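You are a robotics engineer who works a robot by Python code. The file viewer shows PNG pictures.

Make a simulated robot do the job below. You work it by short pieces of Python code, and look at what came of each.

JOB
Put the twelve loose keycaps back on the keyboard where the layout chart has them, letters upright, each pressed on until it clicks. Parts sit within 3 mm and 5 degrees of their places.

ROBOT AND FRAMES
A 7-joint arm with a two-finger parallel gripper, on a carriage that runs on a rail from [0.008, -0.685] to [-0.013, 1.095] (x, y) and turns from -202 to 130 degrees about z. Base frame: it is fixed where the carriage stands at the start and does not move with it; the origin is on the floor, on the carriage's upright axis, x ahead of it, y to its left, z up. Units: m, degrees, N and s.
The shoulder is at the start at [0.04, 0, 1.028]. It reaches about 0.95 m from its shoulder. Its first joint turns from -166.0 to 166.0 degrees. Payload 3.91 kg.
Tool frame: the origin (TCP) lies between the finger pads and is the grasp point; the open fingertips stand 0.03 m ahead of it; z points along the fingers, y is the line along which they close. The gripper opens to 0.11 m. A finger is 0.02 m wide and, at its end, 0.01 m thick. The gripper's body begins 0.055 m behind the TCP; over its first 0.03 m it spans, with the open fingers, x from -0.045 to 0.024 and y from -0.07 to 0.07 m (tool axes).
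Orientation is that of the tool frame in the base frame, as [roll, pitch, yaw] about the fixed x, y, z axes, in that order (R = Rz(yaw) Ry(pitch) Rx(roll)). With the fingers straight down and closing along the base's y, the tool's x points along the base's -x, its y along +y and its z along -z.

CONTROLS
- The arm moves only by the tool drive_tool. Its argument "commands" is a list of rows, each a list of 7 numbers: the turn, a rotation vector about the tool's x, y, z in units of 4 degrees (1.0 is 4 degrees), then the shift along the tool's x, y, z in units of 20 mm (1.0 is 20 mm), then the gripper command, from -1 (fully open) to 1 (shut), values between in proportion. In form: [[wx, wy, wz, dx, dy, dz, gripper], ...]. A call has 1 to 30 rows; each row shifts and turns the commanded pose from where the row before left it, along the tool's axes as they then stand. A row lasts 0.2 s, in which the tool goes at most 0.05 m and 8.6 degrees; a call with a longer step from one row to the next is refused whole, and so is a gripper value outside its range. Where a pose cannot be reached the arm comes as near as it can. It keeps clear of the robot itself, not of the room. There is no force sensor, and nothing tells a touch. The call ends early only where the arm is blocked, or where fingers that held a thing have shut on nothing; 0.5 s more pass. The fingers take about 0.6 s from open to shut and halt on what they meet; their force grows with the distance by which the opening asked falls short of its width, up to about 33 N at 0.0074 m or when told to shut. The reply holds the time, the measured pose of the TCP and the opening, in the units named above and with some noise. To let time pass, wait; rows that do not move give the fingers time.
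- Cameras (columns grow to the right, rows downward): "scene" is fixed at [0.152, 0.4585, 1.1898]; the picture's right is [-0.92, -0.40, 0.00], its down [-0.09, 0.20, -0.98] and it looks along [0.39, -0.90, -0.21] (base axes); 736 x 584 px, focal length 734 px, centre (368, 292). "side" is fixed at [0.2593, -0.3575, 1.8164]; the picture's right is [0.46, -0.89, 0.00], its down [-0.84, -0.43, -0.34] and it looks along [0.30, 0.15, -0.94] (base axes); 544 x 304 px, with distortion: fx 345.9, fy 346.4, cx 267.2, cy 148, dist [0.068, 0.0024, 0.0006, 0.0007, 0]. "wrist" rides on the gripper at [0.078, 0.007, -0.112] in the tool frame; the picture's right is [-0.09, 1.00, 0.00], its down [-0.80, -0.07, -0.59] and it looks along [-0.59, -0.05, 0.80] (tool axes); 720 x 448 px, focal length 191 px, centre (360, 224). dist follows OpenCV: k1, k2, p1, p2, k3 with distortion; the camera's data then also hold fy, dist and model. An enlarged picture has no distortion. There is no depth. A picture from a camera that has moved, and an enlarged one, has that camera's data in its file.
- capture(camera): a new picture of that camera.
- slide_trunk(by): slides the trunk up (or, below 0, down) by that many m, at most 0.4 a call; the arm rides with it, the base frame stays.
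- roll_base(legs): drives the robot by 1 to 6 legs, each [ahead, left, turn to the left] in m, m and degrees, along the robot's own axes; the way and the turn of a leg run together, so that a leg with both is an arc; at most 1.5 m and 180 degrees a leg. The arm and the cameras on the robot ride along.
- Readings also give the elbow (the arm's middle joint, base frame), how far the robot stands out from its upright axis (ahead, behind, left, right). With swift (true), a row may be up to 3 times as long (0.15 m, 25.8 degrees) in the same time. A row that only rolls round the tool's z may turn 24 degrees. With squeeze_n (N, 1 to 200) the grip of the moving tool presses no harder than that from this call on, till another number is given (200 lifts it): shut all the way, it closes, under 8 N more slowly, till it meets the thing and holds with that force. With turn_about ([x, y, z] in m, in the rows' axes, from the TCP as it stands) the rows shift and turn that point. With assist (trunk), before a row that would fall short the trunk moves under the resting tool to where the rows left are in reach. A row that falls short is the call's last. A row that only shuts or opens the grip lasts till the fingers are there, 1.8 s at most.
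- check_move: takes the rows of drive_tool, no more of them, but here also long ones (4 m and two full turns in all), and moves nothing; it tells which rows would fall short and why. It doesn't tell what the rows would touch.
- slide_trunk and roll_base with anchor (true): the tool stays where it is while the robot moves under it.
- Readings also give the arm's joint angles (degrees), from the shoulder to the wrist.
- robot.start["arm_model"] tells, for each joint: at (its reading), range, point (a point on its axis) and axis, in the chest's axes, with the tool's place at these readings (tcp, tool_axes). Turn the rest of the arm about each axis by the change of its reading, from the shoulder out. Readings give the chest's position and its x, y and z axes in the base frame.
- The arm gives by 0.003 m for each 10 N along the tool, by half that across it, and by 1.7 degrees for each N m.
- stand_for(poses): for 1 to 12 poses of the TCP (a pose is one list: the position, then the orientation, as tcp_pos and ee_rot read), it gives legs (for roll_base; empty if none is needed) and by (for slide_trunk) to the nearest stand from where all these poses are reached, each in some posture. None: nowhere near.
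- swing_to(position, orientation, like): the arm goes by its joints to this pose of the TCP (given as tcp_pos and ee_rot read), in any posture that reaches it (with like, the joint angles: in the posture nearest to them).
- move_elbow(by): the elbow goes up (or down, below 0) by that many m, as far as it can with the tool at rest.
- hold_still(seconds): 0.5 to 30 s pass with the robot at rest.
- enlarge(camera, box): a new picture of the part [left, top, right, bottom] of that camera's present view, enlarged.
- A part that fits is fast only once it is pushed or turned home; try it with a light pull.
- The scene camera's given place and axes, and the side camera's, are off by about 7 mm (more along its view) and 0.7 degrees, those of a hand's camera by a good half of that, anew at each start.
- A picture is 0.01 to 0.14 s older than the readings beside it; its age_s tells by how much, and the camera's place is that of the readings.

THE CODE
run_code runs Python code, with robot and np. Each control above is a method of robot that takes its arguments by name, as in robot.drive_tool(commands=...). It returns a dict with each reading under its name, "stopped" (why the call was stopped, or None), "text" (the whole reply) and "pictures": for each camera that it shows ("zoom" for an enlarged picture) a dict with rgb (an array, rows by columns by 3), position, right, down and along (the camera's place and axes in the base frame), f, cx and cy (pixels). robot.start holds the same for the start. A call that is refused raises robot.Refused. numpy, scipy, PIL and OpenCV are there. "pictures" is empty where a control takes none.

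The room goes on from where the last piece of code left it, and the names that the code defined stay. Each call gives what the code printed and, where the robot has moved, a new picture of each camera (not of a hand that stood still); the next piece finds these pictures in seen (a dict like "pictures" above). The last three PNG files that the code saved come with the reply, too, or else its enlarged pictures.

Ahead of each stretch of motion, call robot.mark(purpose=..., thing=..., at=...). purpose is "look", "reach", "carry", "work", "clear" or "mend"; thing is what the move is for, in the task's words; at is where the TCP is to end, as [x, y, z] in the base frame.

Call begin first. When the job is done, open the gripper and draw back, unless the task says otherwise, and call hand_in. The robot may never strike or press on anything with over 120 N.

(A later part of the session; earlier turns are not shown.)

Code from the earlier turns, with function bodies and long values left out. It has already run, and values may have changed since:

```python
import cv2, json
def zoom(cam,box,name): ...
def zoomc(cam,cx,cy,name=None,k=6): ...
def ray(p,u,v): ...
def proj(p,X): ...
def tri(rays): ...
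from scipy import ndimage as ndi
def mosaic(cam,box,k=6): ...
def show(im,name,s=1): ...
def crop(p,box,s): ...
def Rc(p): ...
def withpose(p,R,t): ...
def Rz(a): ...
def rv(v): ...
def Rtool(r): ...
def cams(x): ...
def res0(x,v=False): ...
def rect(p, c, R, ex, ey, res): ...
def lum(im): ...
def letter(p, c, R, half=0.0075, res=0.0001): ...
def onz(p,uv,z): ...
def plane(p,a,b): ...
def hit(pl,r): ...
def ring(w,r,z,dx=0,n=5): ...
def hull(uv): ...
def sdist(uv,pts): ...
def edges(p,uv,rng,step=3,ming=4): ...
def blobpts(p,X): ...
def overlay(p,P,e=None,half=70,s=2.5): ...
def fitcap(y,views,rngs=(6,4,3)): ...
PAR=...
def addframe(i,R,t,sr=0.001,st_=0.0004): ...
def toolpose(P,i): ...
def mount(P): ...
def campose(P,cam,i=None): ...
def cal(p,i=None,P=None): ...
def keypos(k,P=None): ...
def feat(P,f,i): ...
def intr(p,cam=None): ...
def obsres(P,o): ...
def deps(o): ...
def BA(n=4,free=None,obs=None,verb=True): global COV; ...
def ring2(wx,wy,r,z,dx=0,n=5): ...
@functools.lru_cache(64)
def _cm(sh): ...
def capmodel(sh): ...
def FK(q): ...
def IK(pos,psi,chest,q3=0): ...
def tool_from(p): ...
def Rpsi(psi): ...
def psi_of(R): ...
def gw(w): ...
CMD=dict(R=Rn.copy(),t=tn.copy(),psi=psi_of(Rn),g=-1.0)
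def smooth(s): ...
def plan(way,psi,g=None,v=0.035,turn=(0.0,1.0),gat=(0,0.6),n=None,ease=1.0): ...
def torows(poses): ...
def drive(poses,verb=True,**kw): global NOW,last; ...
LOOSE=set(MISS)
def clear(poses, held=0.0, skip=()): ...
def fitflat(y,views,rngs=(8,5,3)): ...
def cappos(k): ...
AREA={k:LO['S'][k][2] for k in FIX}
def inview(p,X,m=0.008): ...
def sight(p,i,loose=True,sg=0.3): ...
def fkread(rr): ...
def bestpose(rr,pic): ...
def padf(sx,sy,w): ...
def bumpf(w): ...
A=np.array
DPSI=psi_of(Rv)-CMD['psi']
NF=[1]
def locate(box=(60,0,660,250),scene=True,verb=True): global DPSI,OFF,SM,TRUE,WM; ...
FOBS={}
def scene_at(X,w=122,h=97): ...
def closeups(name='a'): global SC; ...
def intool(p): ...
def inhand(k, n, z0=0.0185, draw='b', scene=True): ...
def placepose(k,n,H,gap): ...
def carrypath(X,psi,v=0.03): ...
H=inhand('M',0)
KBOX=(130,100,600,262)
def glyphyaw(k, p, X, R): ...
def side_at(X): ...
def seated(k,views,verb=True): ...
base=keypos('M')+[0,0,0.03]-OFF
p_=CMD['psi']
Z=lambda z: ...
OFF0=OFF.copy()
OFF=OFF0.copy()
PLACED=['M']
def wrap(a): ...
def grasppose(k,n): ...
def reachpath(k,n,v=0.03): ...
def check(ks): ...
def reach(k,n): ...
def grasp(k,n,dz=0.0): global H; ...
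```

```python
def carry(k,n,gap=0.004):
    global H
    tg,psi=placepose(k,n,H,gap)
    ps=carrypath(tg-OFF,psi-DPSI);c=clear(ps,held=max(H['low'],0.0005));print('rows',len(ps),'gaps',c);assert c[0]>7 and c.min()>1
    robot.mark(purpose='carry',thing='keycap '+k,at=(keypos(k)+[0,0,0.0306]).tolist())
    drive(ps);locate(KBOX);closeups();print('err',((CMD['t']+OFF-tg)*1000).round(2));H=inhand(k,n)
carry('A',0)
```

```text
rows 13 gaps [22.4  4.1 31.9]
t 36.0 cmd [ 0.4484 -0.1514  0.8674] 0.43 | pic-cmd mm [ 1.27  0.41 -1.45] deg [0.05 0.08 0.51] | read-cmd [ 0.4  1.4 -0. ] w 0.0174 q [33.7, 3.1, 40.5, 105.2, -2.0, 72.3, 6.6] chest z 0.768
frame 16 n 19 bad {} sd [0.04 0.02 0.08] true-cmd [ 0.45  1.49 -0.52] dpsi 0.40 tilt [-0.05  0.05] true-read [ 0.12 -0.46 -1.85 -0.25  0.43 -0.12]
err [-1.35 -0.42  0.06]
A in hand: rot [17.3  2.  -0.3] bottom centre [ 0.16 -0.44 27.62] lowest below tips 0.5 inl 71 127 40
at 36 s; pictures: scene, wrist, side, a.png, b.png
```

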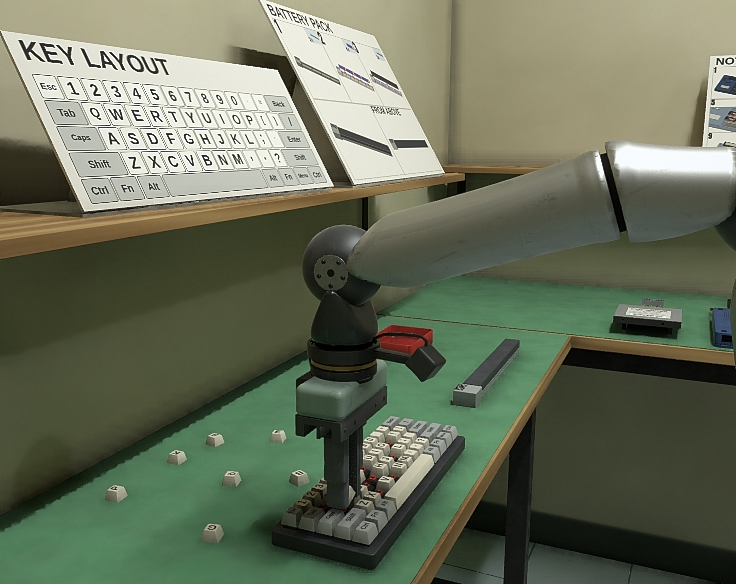

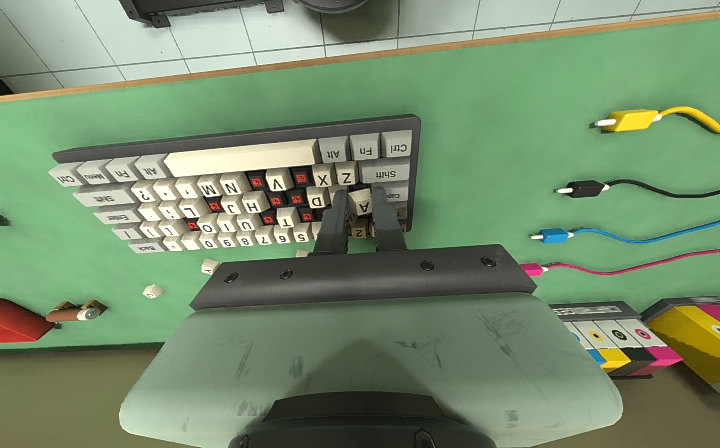

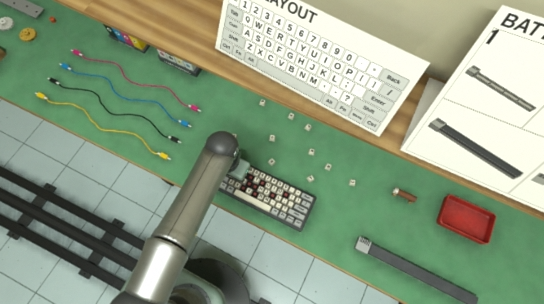

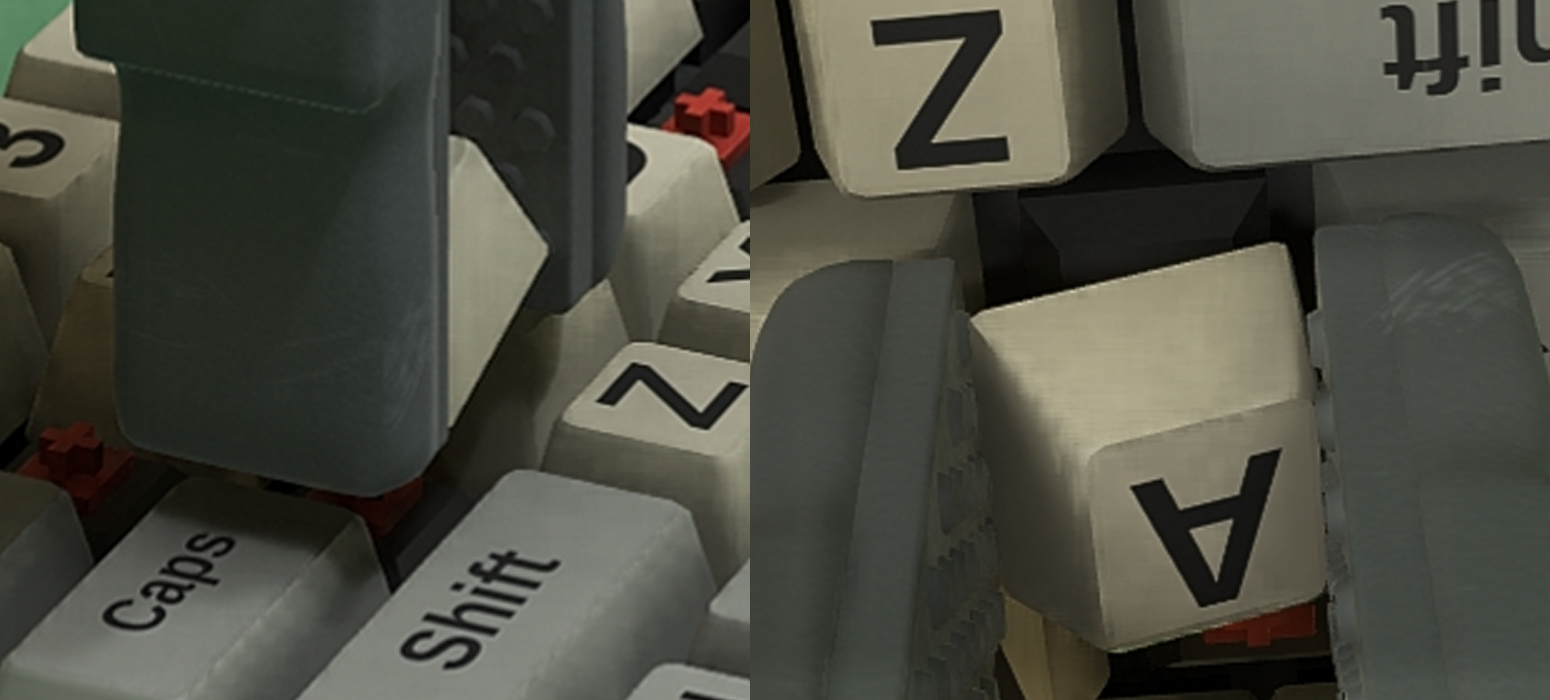

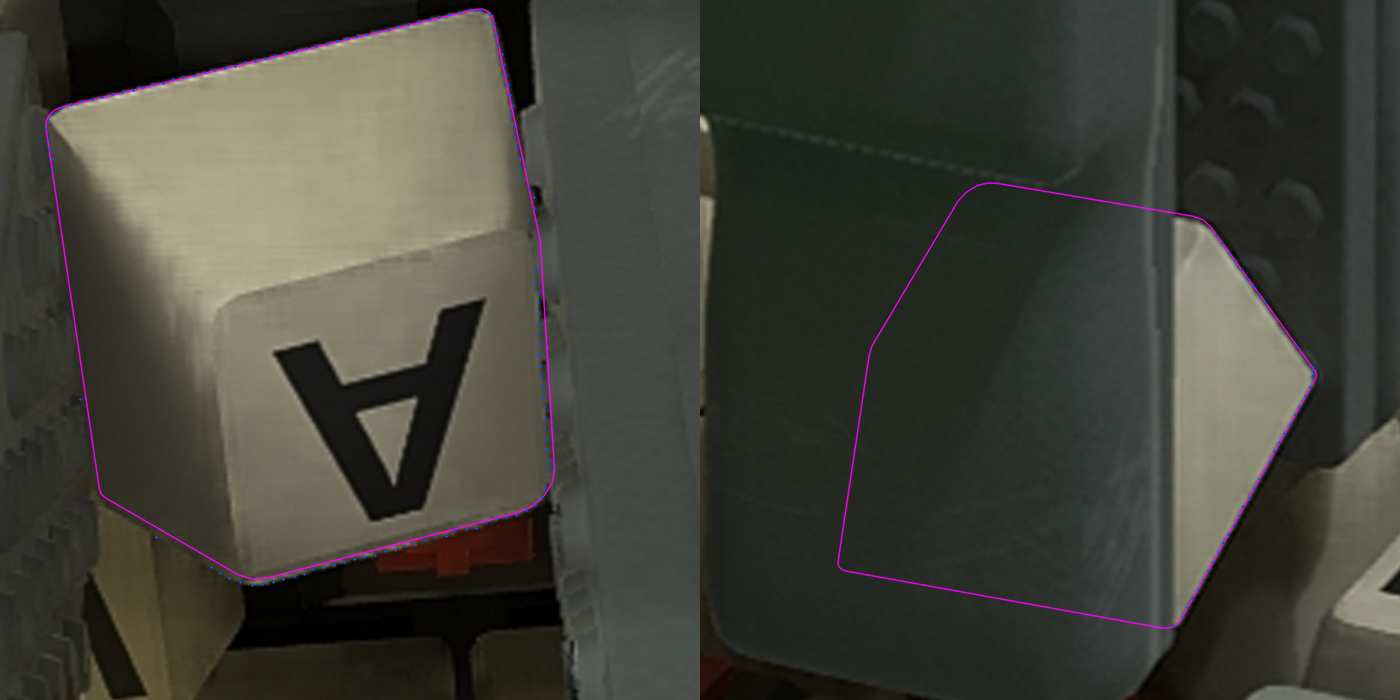

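```python
def lower_release(k,n,gap=0.0006):
    tg,psi=placepose(k,n,H,gap)
    drive(plan([tg-OFF],psi-DPSI,n=2));locate(KBOX);e=(CMD['t']+OFF-tg)*1000;print('err',e.round(2))
    if abs(e[:2]).max()>0.75:
        drive([(tg-OFF,CMD['psi'],1.0)]);locate(KBOX);e=(CMD['t']+OFF-tg)*1000;print('err',e.round(2))
        if abs(e[:2]).max()>0.9: closeups();return
    drive([(CMD['t'].copy(),CMD['psi'],gw(0.0215))]);locate(KBOX);closeups()
    return seated(k,[cal(WM,NF[0]),SC])
lower_release('A',0)
```

```text
t 36.6 cmd [ 0.4498 -0.151   0.864 ] 0.2 | pic-cmd mm [-0.38  1.12 -2.  ] deg [0.09 0.08 0.53] | read-cmd [-0.7  0.   0.1] w 0.0174 q [33.6, 3.5, 40.5, 105.3, -2.2, 72.0, 6.9] chest z 0.768
frame 17 n 19 bad {} sd [0.04 0.02 0.07] true-cmd [0.34 1.12 0.25] dpsi 0.50 tilt [-0.06  0.1 ] true-read [ 0.14 -0.35 -0.57  0.8   0.45  0.69]
err [-0.11 -0.37  0.77]
t 37.2 cmd [ 0.4498 -0.151   0.864 ] 0.2 | pic-cmd mm [-0.28  1.12 -2.  ] deg [0.09 0.08 0.53] | read-cmd [-0.6  0.   0.1] w 0.0214 q [33.6, 3.5, 40.5, 105.3, -2.2, 72.0, 6.9] chest z 0.768
frame 18 n 19 bad {} sd [0.04 0.02 0.07] true-cmd [0.4  1.14 0.18] dpsi 0.50 tilt [-0.07  0.1 ] true-read [ 0.12 -0.28 -0.56  0.75  0.46  0.63]
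A off seat mm [-0.66  0.22  2.  ] (z assumed) ['wrist'] miss 0.00 yaw [-1.6] fit [0.05]
at 37 s; pictures: scene, wrist, side, a.png
```

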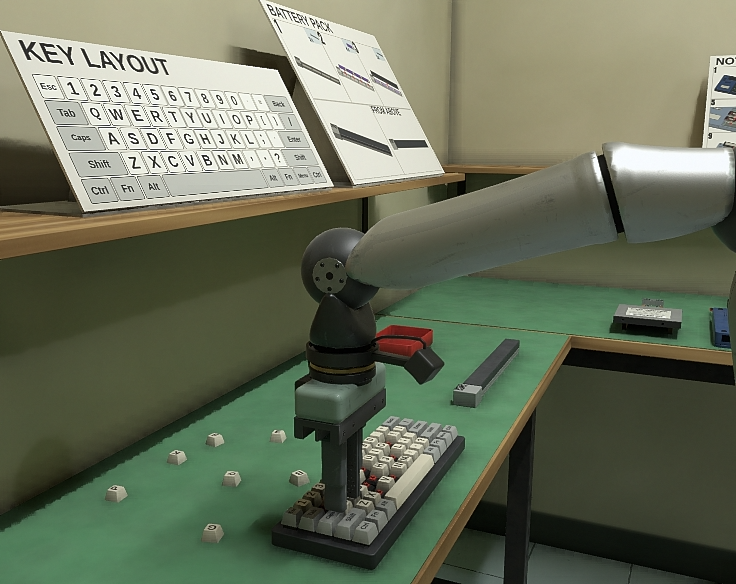

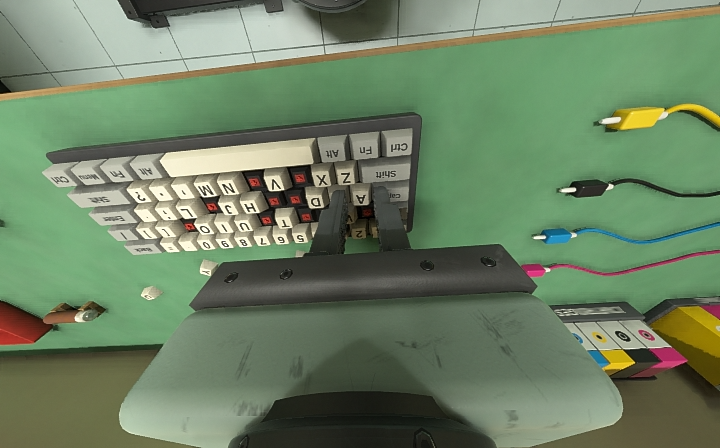

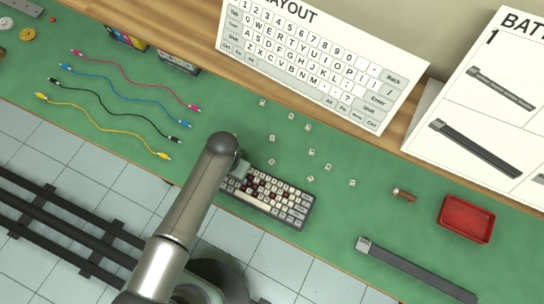

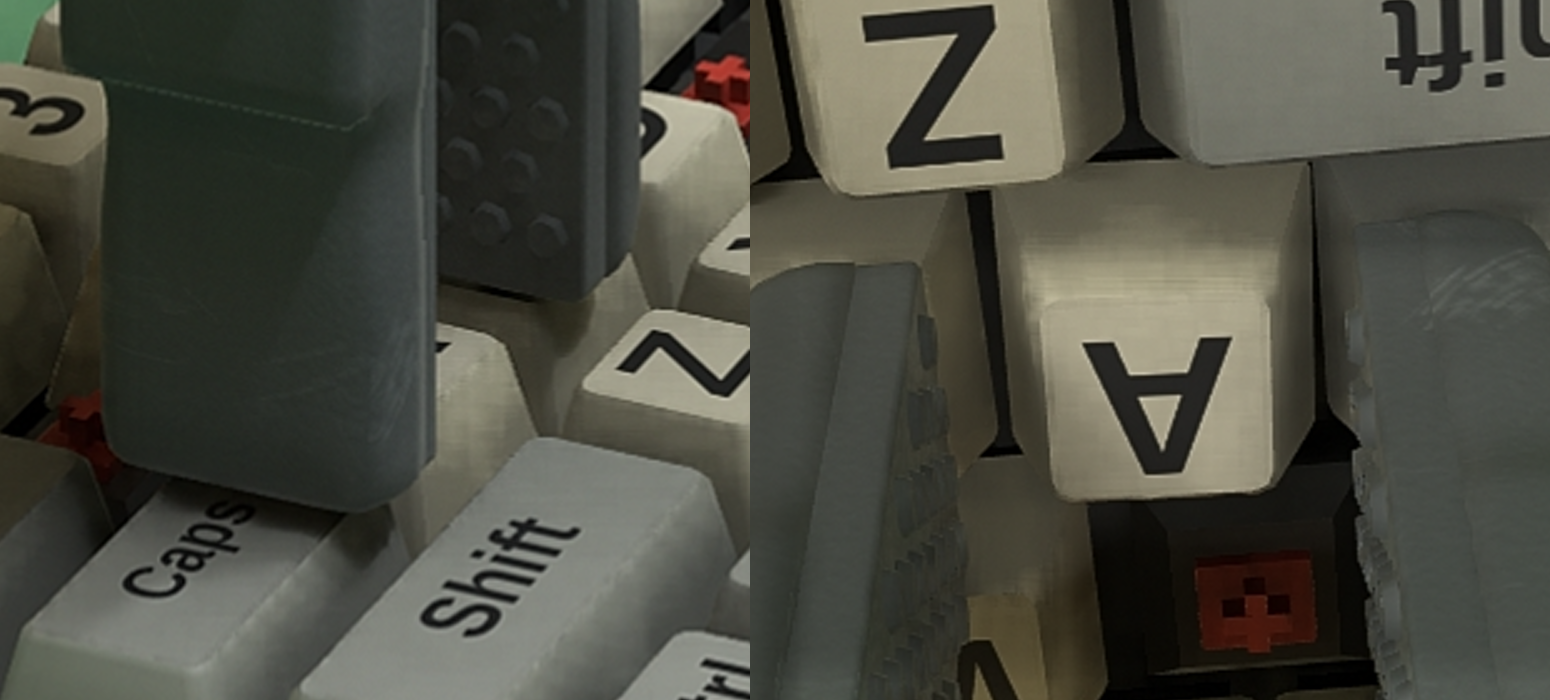

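```python
def press(k):
    global OFF
    base=keypos(k)+[0,0,0.03]-OFF;p_=CMD['psi'];Z=lambda z:base+[0,0,z];O=OFF.copy()
    robot.mark(purpose='work',thing='keycap '+k,at=(keypos(k)+[0,0,0.03]).tolist())
    drive([(Z(0.004),p_,CMD['g']),(Z(0.004),p_,1.0),(Z(0.001),p_,1.0),(Z(-0.002),p_,1.0),(Z(-0.0045),p_,1.0)])
    locate(KBOX);e=(CMD['t']+OFF-keypos(k)-[0,0,0.03])*1000;print('pressed: tips vs key tops',e.round(2));OFF=O
    if k not in PLACED: PLACED.append(k)
    assert e[2]<0.45,'not home'
def flush(k):
    p=scene_at(keypos(k));R=Rz(PAR['kb'][3]);o=letter(p,keypos(k),R)
    if o is None: print(k,'not measured in scene');return
    print(k,'scene offset at key-top level',((o[1][:2]-PAR['l'+k])*1000).round(2),'yaw %.1f'%glyphyaw(k,p,keypos(k)+R@np.r_[o[1][:2]-PAR['l'+k],0],R)[0])
press('A');reach('G',-1);check(PLACED);flush('A')
```

```text
t 39.2 cmd [ 0.4497 -0.1509  0.8582] 0.2 | pic-cmd mm [-0.59  1.38  3.78] deg [ 0.04 -0.11  0.59] | read-cmd [-0.4  0.7  4.7] w 0.0002 q [33.5, 3.5, 40.4, 105.6, -2.2, 71.6, 6.9] chest z 0.7682
frame 19 n 20 bad {} sd [0.04 0.02 0.08] true-cmd [-0.06  0.71  4.69] dpsi 0.51 tilt [0.1  0.06] true-read [ 0.42  0.26 -1.49  0.35 -0.3   0.1 ]
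pressed: tips vs key tops [-0.46 -0.43  0.01]
rows 9 gaps [  18.6    5.7 1000. ] slide before lift-off [1.3 0.7] 0.0
t 41.5 cmd [ 0.5648 -0.0915  0.8432] 13.25 | pic-cmd mm [-1.52  1.51  0.07] deg [0.14 0.07 0.37] | read-cmd [-0.9  2.1 -0.1] w 0.0269 q [20.7, 26.8, 44.5, 84.1, -18.7, 76.7, 11.7] chest z 0.7686
frame 20 n 9 bad {} sd [0.02 0.02 0.05] true-cmd [-0.73  1.85 -0.52] dpsi 0.24 tilt [-0.08  0.11] true-read [-0.6   0.11 -2.29  0.45  0.12 -0.53]
hover err [-1.13  0.71 13.2 ] seen ['1', '2', '3', '4', '5', 'B', 'E', 'G', 'Q']
M off seat mm [ 0.05  0.18 -0.01]  ['scene', 'side'] miss 0.05 yaw [2.3, 2.3] fit [0.05, 0.05]
A off seat mm [-2.01  3.24  2.  ] (z assumed) ['scene'] miss 0.00 yaw [-1.5] fit [0.05]
A scene offset at key-top level [-0.33 -0.16] yaw -1.6
at 41 s; pictures: scene, wrist, side, a.png
```

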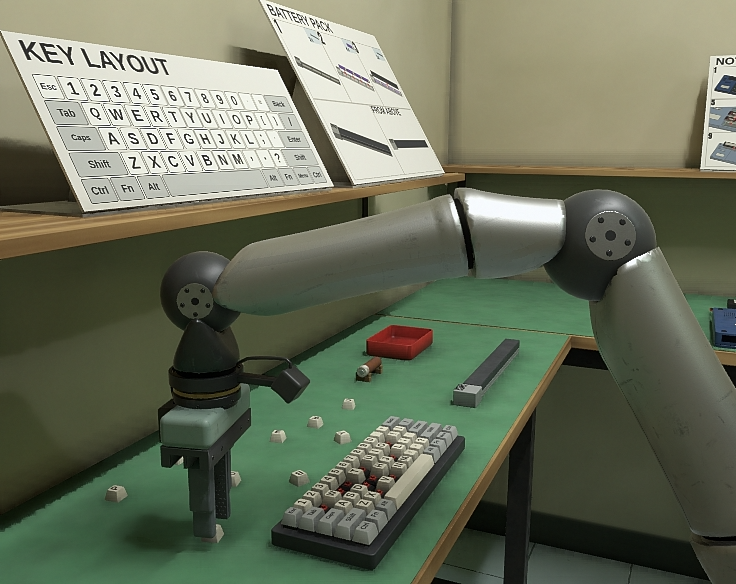

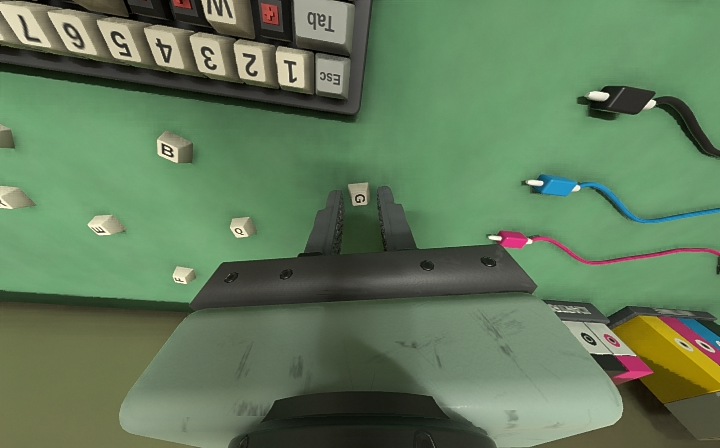

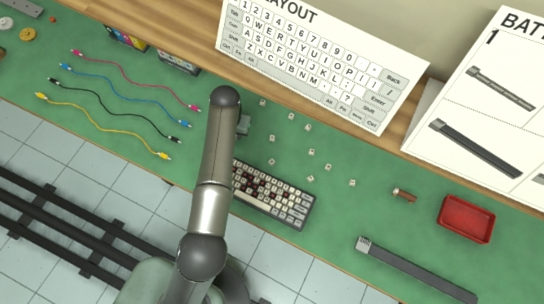

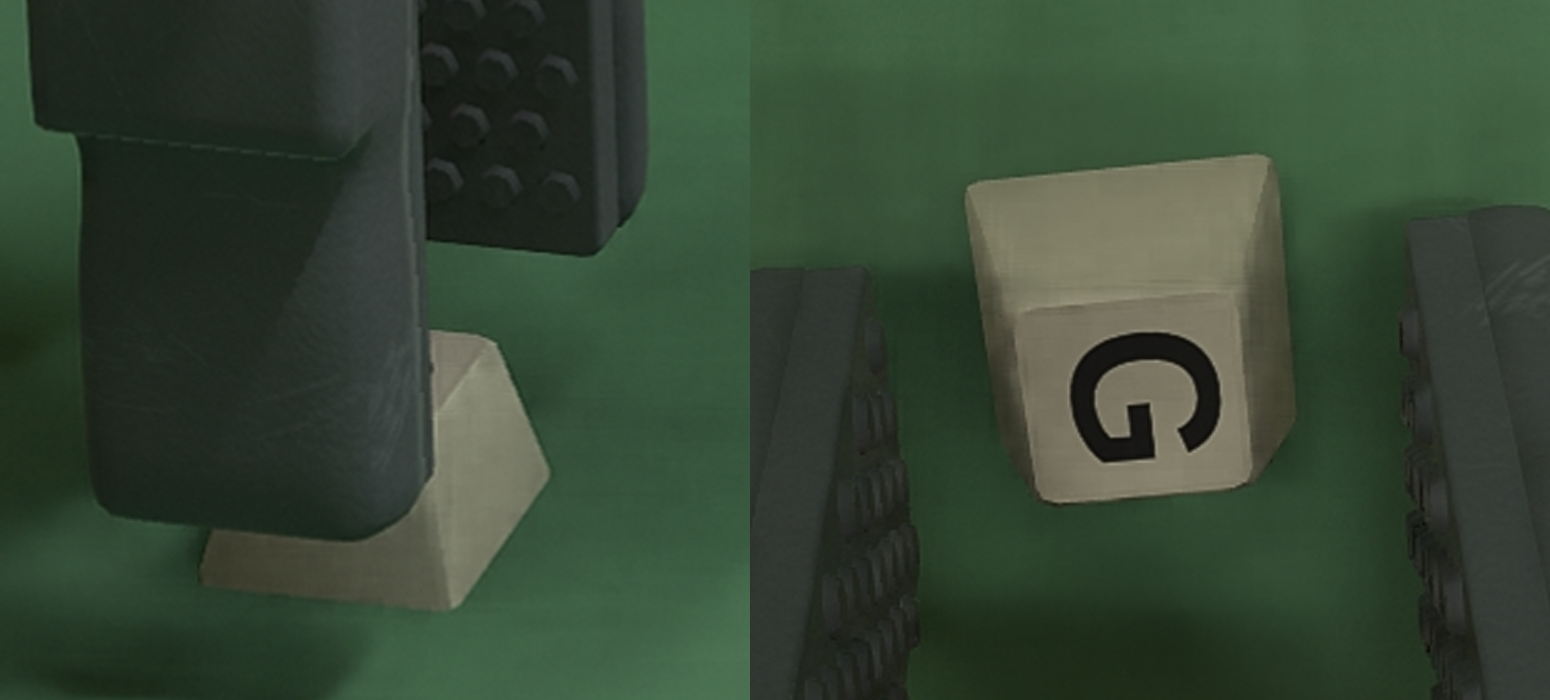

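```python
grasp('G',-1)
```

```text
t 43.4 cmd [ 0.5659 -0.0922  0.83  ] 13.52 | pic-cmd mm [ 0.22  0.55 -0.14] deg [0.23 0.09 0.51] | read-cmd [-0.3  2.   1.6] w 0.0177 q [20.6, 27.4, 44.2, 85.2, -19.1, 75.2, 11.4] chest z 0.7687
frame 21 n 7 bad {} sd [0.02 0.03 0.08] true-cmd [-0.14  1.69  0.59] dpsi 0.42 tilt [-0.04  0.11] true-read [-1.94 -0.84 -1.65  0.08  0.27 -0.3 ]
err [ 0.59 -0.16  1.11]
G in hand: rot [11.   0.1 -0. ] bottom centre [ 0.55 -0.27 29.69] lowest below tips 1.4 inl 108 138 50
at 43 s; pictures: scene, wrist, side, a.png, b.png
```

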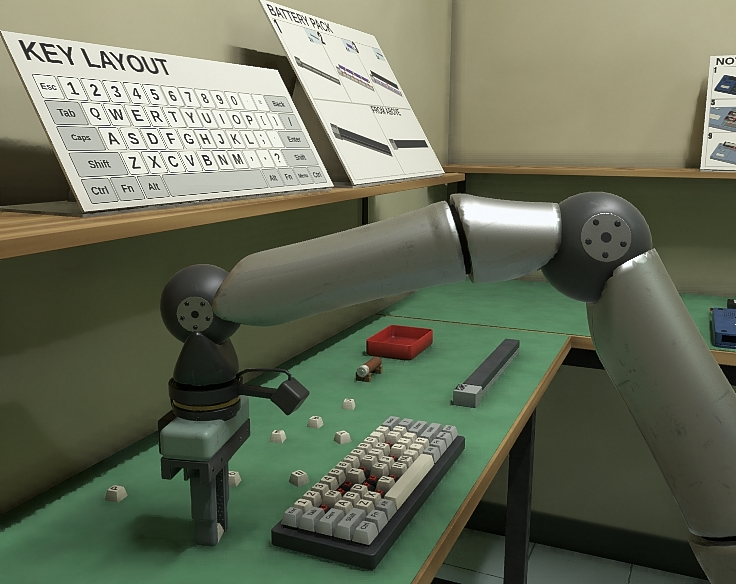

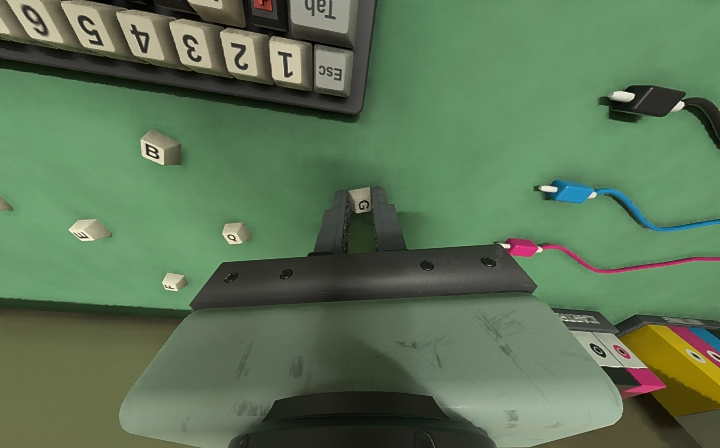

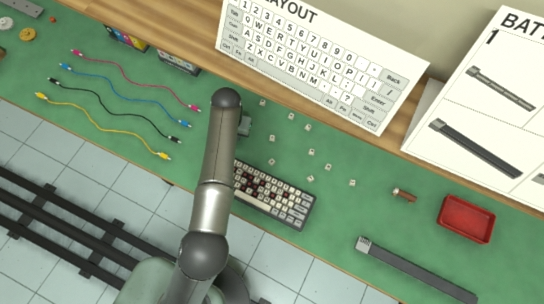

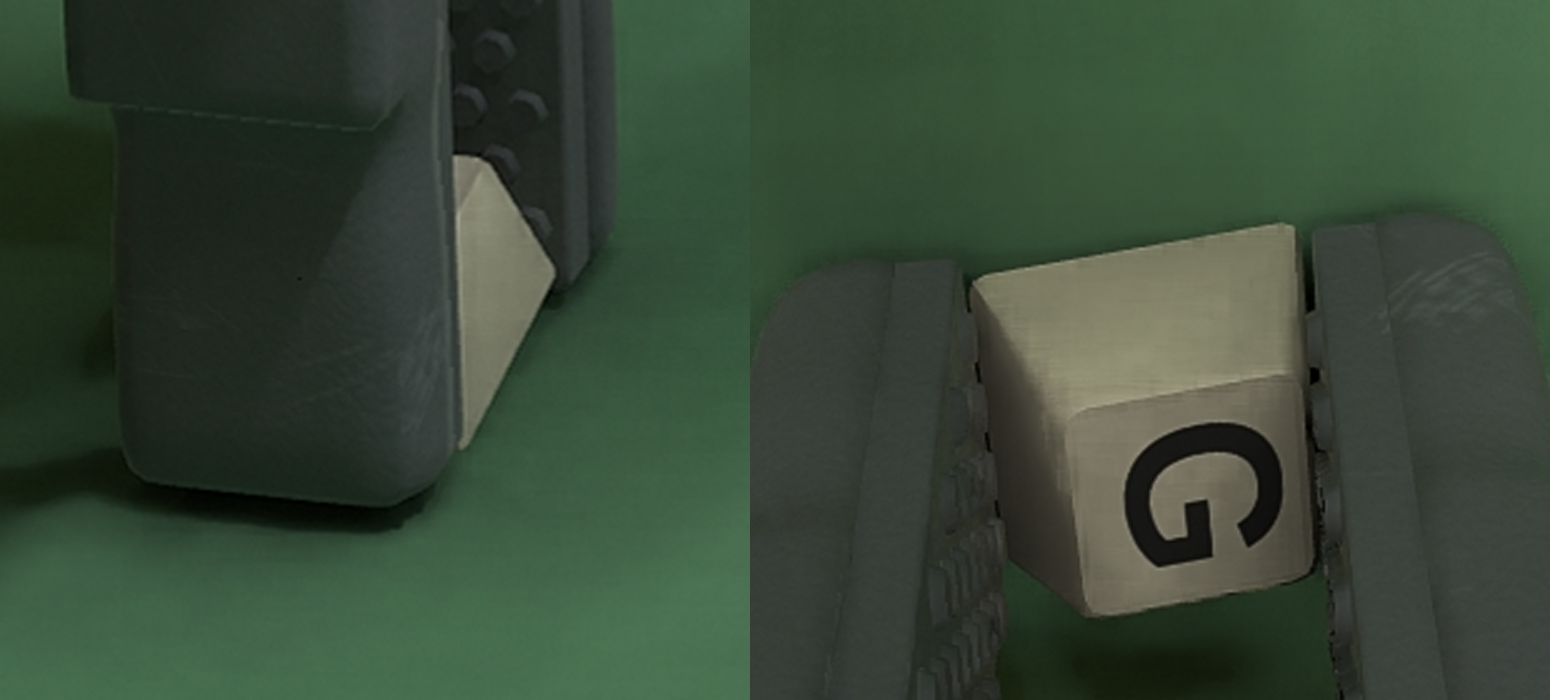

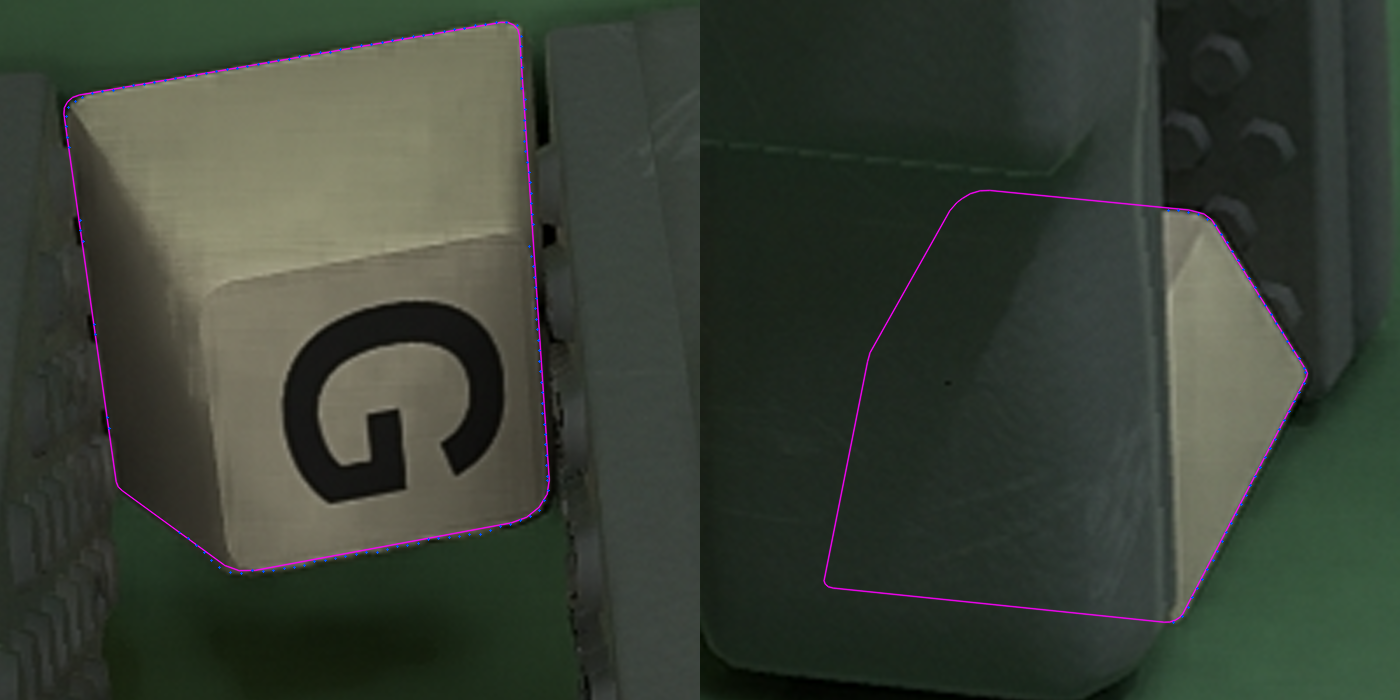

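```python
OFFK=A([0.0008,0.0012,-0.0003])
OFF=OFFK.copy();KBOX=(120,20,620,262)
carry('G',-1)
assert H is not None and abs(H['rot'][0])<20 and abs(H['rot'][1])<4 and len(FOBS[NF[0]])>=5
lower_release('G',-1)
```

```text
rows 17 gaps [  16.1    2.9 1000. ]
t 47.0 cmd [ 0.4502 -0.2277  0.8672] -89.82 | pic-cmd mm [-0.87  1.52 -1.17] deg [ 0.3  -0.07  0.6 ] | read-cmd [0.7 0.6 1.5] w 0.0177 q [31.4, 2.8, 26.8, 105.2, -1.2, 72.1, 85.2] chest z 0.7687
frame 22 n 17 bad {} sd [0.02 0.02 0.04] true-cmd [-0.16  0.9   0.09] dpsi 0.46 tilt [0.12 0.2 ] true-read [-1.71 -0.77 -2.48 -0.06 -0.19 -0.26]
err [-0.96 -0.3   0.39]
G in hand: rot [11.6 -0.7  0.1] bottom centre [ 0.57 -0.32 29.58] lowest below tips 1.5 inl 102 127 68
t 47.8 cmd [ 0.4512 -0.2274  0.8634] -89.87 | pic-cmd mm [-1.08  1.65 -1.71] deg [ 0.26 -0.03  0.62] | read-cmd [-0.5  1.2  0.5] w 0.0177 q [31.2, 3.1, 26.9, 105.5, -1.4, 71.6, 85.4] chest z 0.7687
frame 23 n 18 bad {} sd [0.01 0.02 0.03] true-cmd [ 0.07  1.12 -0.23] dpsi 0.66 tilt [0.09 0.16] true-read [-1.62 -0.93  0.66  0.79 -0.43  0.03]
err [ 0.22  0.23 -0.33]
t 48.4 cmd [ 0.4512 -0.2274  0.8634] -89.87 | pic-cmd mm [-0.36  2.74 -0.32] deg [ 0.17 -0.15  0.18] | read-cmd [-0.4  1.1  0.5] w 0.0212 q [31.2, 3.1, 26.8, 105.5, -1.4, 71.6, 85.8] chest z 0.7687
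frame 24 n 18 bad {} sd [0.01 0.02 0.03] true-cmd [ 0.09  1.05 -0.23] dpsi 0.16 tilt [0.09 0.16] true-read [-0.31  0.94 -0.48  0.48 -0.75 -0.52]
G off seat mm [-0.4   0.24  1.2 ]  ['wrist', 'scene'] miss 0.04 yaw [-0.2, -0.5] fit [0.06, 0.07]
at 48 s; pictures: scene, wrist, side, b.png, a.png
```

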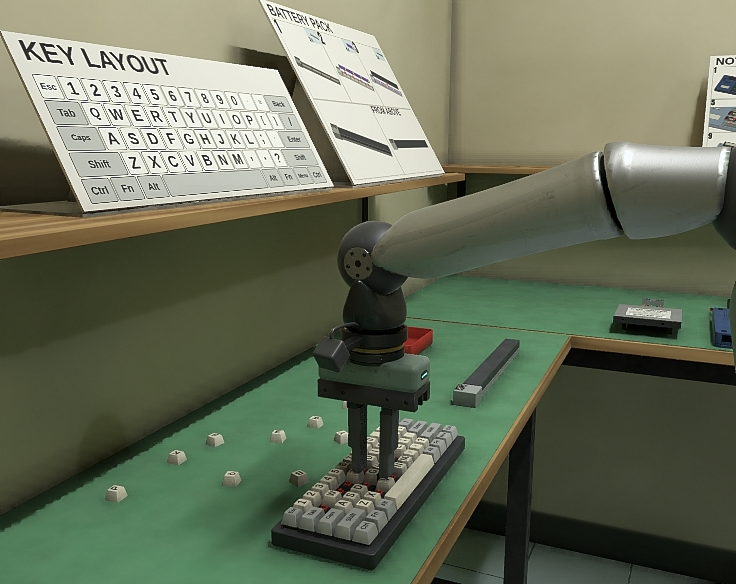

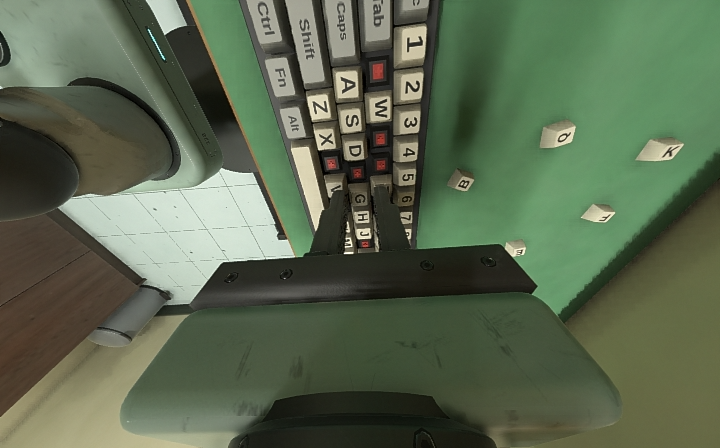

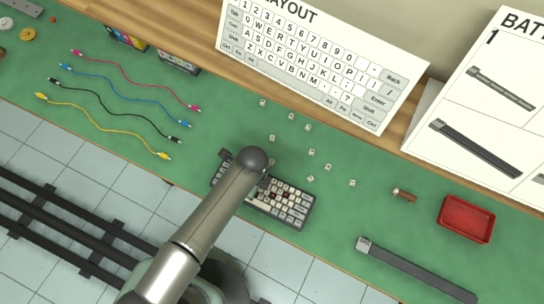

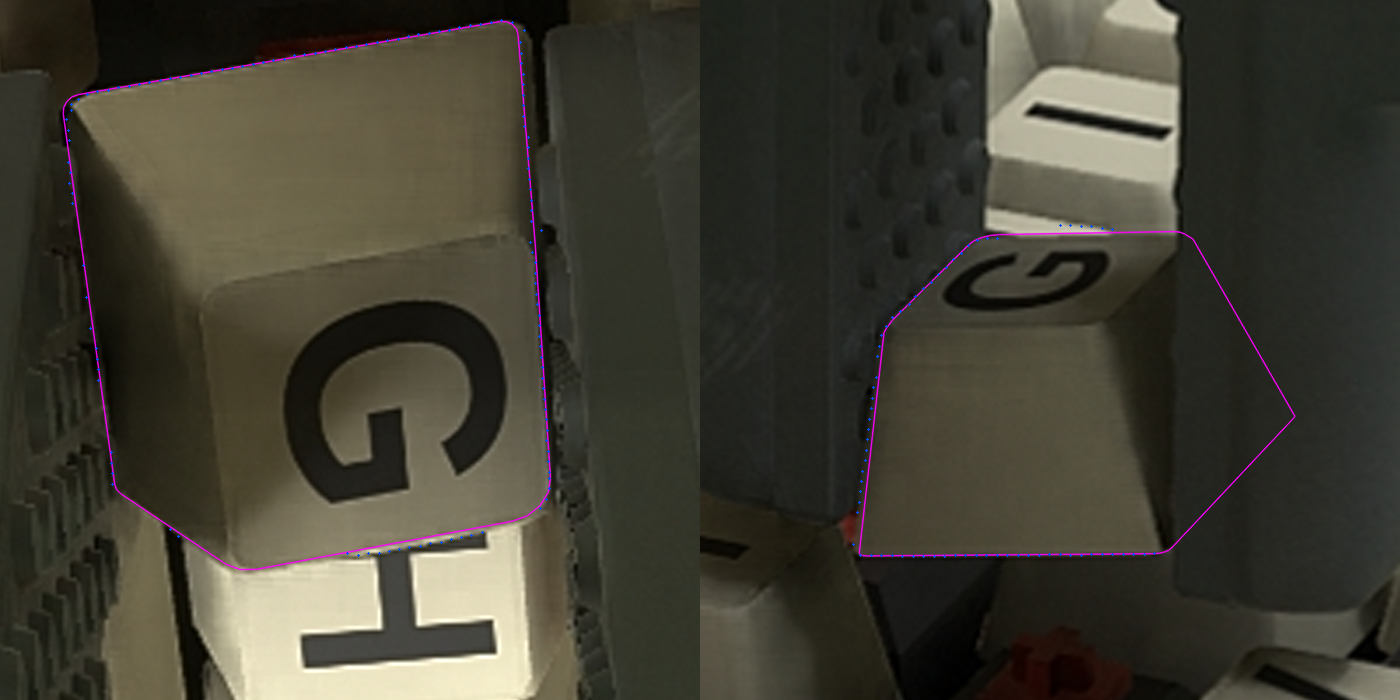

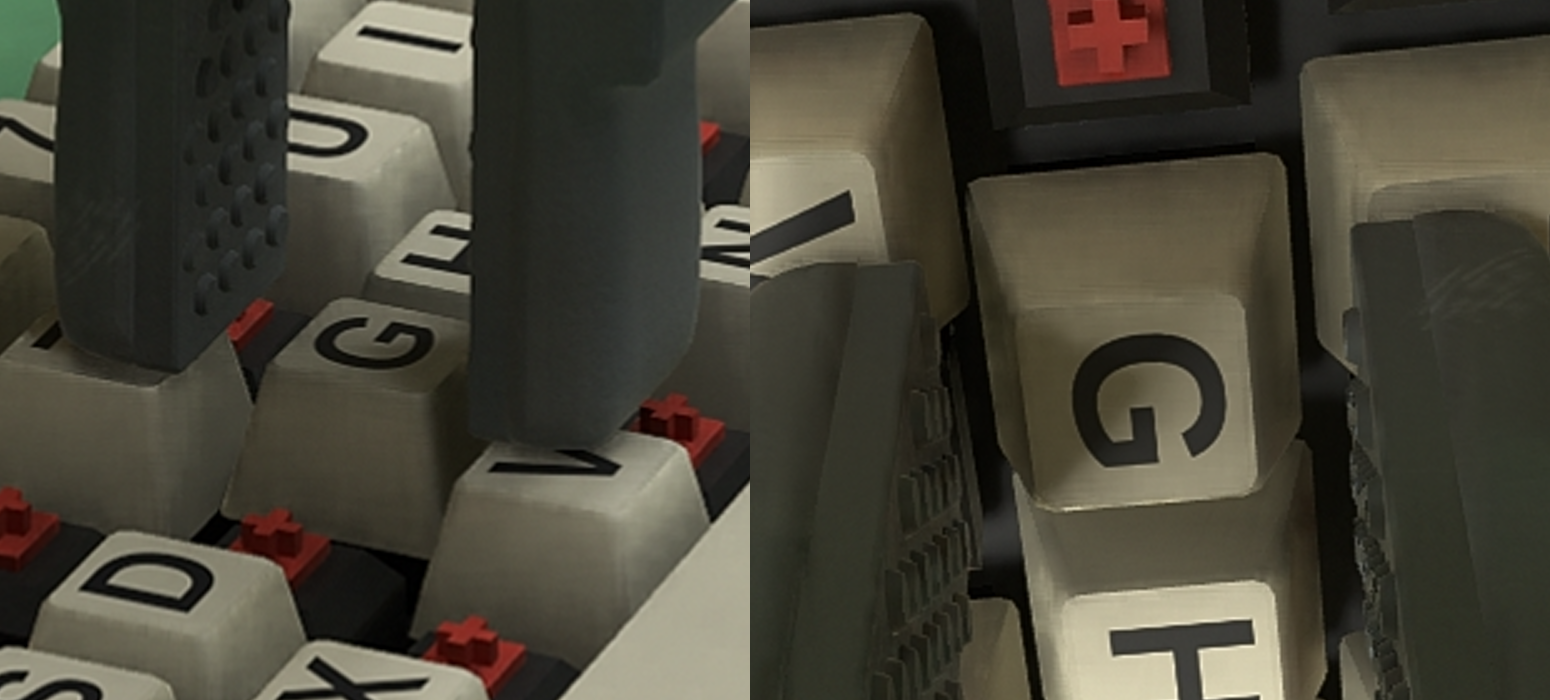

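```python
def forearm_gap(X):
    ch=A(last['chest position']);q,c=IK(X,0,ch);R,t,pts,axs=FK(q);w=pts[5]+ch;a=-axs[4]
    P=w+np.outer(np.linspace(0,0.25,51),a)
    return (np.hypot(np.maximum(0,0.589-P[:,0]),np.maximum(0,1.106-P[:,2])).min()-0.039)*1000
for k in "QERCPKF": print(k,[round(forearm_gap(np.r_[x,cappos(k)[1],z]),1) for x,z in ((cappos(k)[0],0.8435),((cappos(k)[0]+0.582)/2,0.846),(0.582,0.85))])
press('G');reach('Q',1);flush('G')
```

```text
Q [np.float64(11.7), np.float64(12.3), np.float64(12.2)]
E [np.float64(11.7), np.float64(11.6), np.float64(12.3)]
R [np.float64(14.5), np.float64(13.8), np.float64(12.4)]
C [np.float64(17.1), np.float64(15.4), np.float64(12.5)]
P [np.float64(18.5), np.float64(8.1), np.float64(12.2)]
K [np.float64(18.5), np.float64(7.6), np.float64(12.2)]
F [np.float64(18.5), np.float64(8.4), np.float64(12.2)]
t 50.7 cmd [ 0.4508 -0.227   0.8586] -89.87 | pic-cmd mm [-0.02  1.27  4.04] deg [ 0.2  -0.08  0.25] | read-cmd [-0.6  1.3  5.1] w 0.0 q [31.0, 3.2, 26.7, 105.5, -1.4, 71.5, 86.0] chest z 0.7688
frame 25 n 19 bad {} sd [0.01 0.02 0.04] true-cmd [-0.16  1.23  4.31] dpsi 0.16 tilt [0.06 0.13] true-read [-1.1   0.37 -1.55  0.09 -0.09 -0.45]
pressed: tips vs key tops [-0.25  0.18  0.04]
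rows 11 gaps [10.2  4.9 10.9] slide before lift-off [0.5 0.1] 0.0
t 53.3 cmd [ 0.6165 -0.1989  0.8436] -75.43 | pic-cmd mm [ 1.14  2.22 -0.04] deg [0.23 0.23 0.36] | read-cmd [1.4 1.3 1.9] w 0.0272 q [19.7, 31.1, 30.0, 72.5, -15.1, 80.3, 84.3] chest z 0.7683
frame 26 n 16 bad {} sd [0.03 0.02 0.02] true-cmd [1.02 1.55 1.52] dpsi 0.38 tilt [-0.25  0.16] true-read [-1.2   0.42  0.49  0.01 -0.34  0.15]
hover err [ 0.93  0.5  15.65] seen ['1', '2', '3', '4', '5', '6', '7', 'W', 'T', 'D', 'H', 'V', 'N', 'B', 'K', 'P']
G scene offset at key-top level [0.09 0.19] yaw -0.0
at 53 s; pictures: scene, wrist, side, a.png
```

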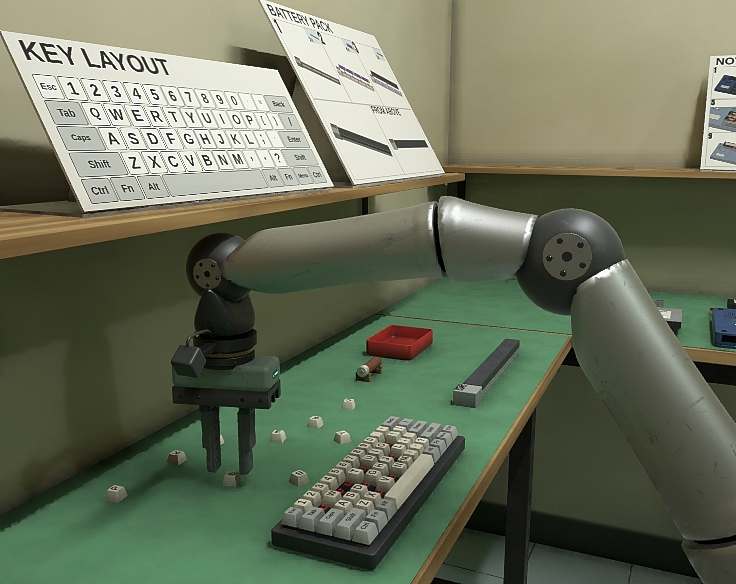

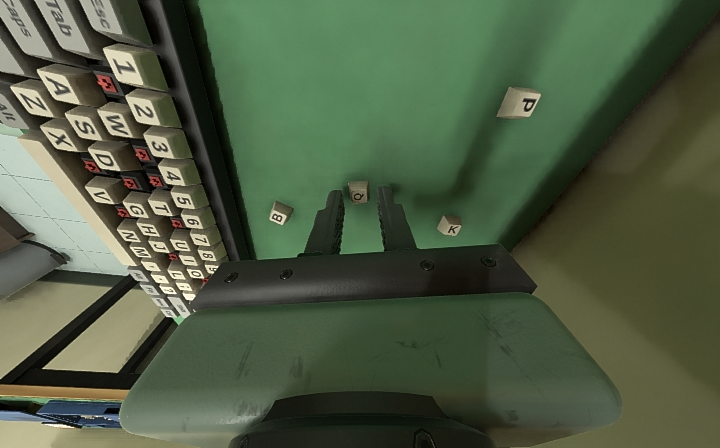

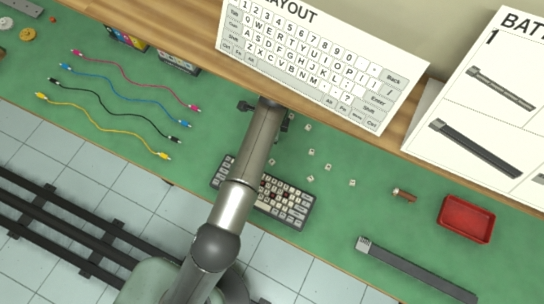

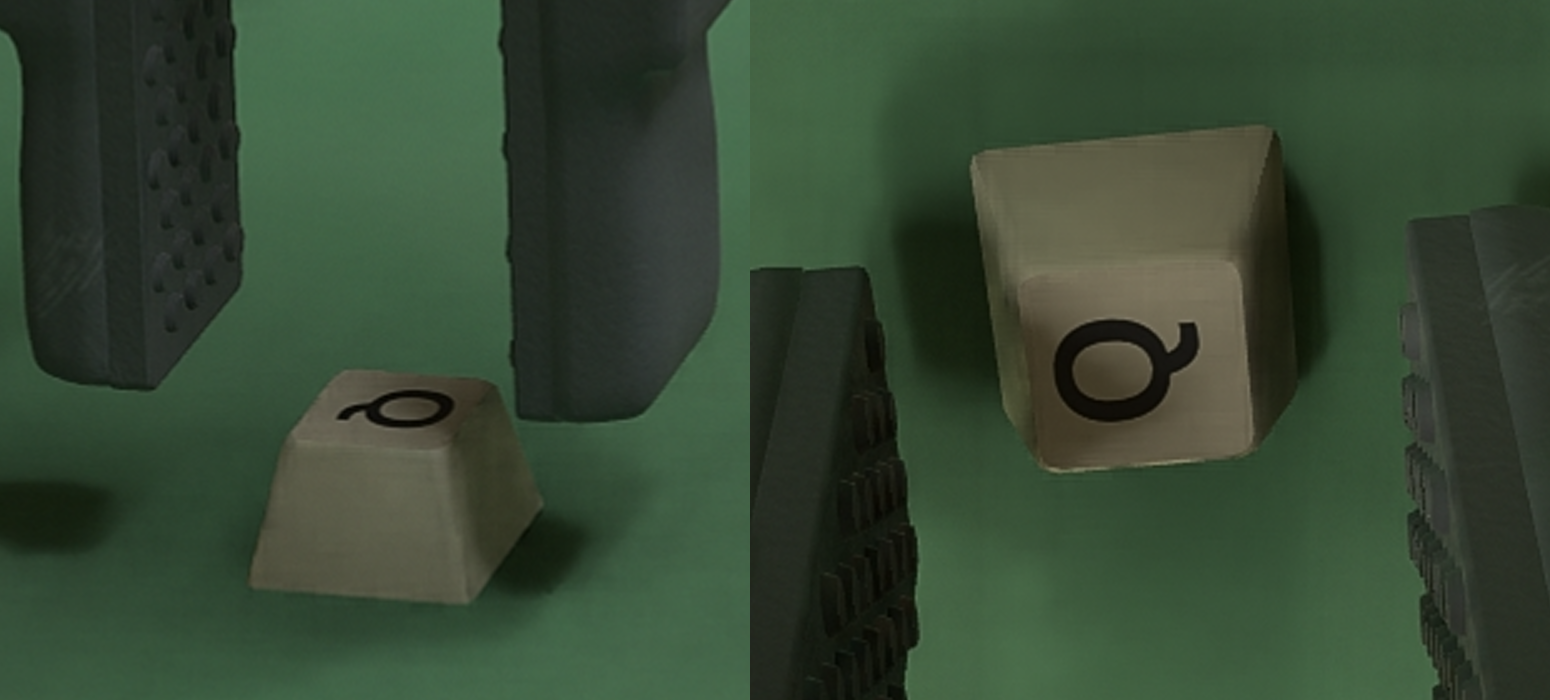

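```python
def grasp(k,n,dz=None):
    global H
    y,ob,fu=fitflat(PAR['c'+k].copy(),[cal(WM,NF[0]),SC],rngs=(5,3))
    d=(y[:2]-PAR['c'+k][:2])*1000;print(k,'outline vs expected',d.round(2),np.degrees(y[2]-PAR['c'+k][2]).round(1),'inl',(abs(fu)<0.7).sum())
    assert abs(d).max()<0.7 and (abs(fu)<0.7).sum()>40
    if dz is None: dz=0.5*(OFF[2]-0.0004)
    tg,psi=grasppose(k,n);X=tg-OFF+[0,0,dz];p_=psi-DPSI
    ps=plan([X],p_,gw(0.024),n=3)
    drive(ps+[(X,p_,1.0)],squeeze_n=8);LOOSE.discard(k)
    locate();closeups();print('err',((CMD['t']+OFF-tg)*1000).round(2));H=inhand(k,n)
_letter0=letter
def letter(p,c,R,half=0.0075,res=0.0001):
    im,X,Y=rect(p,c,R,(-half,half),(-half,half),res)
    g=lum(im);cen=(abs(X)<0.005)&(abs(Y)<0.005)
    if np.percentile(g[cen],75)>125: return _letter0(p,c,R,half,res)
    if np.percentile(g[cen],75)<30: return None
    g=g/np.maximum(cv2.GaussianBlur(ndi.grey_closing(cv2.GaussianBlur(g,(0,0),1.5),size=(35,35)),(0,0),2),1)
    hi=np.percentile(g[cen],75);lo=np.percentile(g[cen],3);th=(hi+lo)/2
    if hi-lo<0.4*hi:return None
    lab,n=ndi.label(g<th);edge=set(np.unique(np.r_[lab[0],lab[-1],lab[:,0],lab[:,-1]]))
    ms=[lab==i for i in range(1,n+1) if i not in edge]
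    if not ms:return None
    best=max(ms,key=lambda m:m.sum())
    if best.sum()*res*res<7e-6 or np.ptp(X[best])>0.0105 or np.ptp(Y[best])>0.0115: return None
    w=np.clip((th-g)/(0.3*(hi-lo))+0.5,0,1)*ndi.binary_dilation(best,iterations=2)
    o=np.array([(w*X).sum(),(w*Y).sum(),0])/w.sum()
    return proj(p,c+R@o),o,w.sum()*res*res*1e6
print(letter(cal(WM,NF[0]),cappos('Q'),Rz(PAR['cQ'][2])),AREA['Q'],PAR['lQ'])
grasp('Q',1)
```

```text
(array([1790.8238, 1180.3579]), array([0.0007, 0.0001, 0.    ]), np.float32(24.142912)) 22.116718 [0.0007 0.    ]
Q outline vs expected [-0.    0.05] 0.4 inl 168
t 54.9 cmd [ 0.6156 -0.1994  0.8285] -75.65 | pic-cmd mm [-1.57  3.04  1.92] deg [0.13 0.11 0.23] | read-cmd [-1.4  2.3  3.4] w 0.0171 q [20.0, 30.9, 29.6, 75.2, -14.9, 77.8, 84.9] chest z 0.7684
frame 27 n 11 bad {} sd [0.03 0.01 0.02] true-cmd [-0.81  2.15  2.56] dpsi 0.12 tilt [-0.13  0.15] true-read [ 0.38  0.49 -1.94  0.73 -0.39 -0.22]
err [-1.82  0.6   1.6 ]
Q in hand: rot [0.2 0.  0.2] bottom centre [-0.91 -0.2  31.82] lowest below tips 1.9 inl 57 109 57
at 55 s; pictures: scene, wrist, side, a.png, b.png
```

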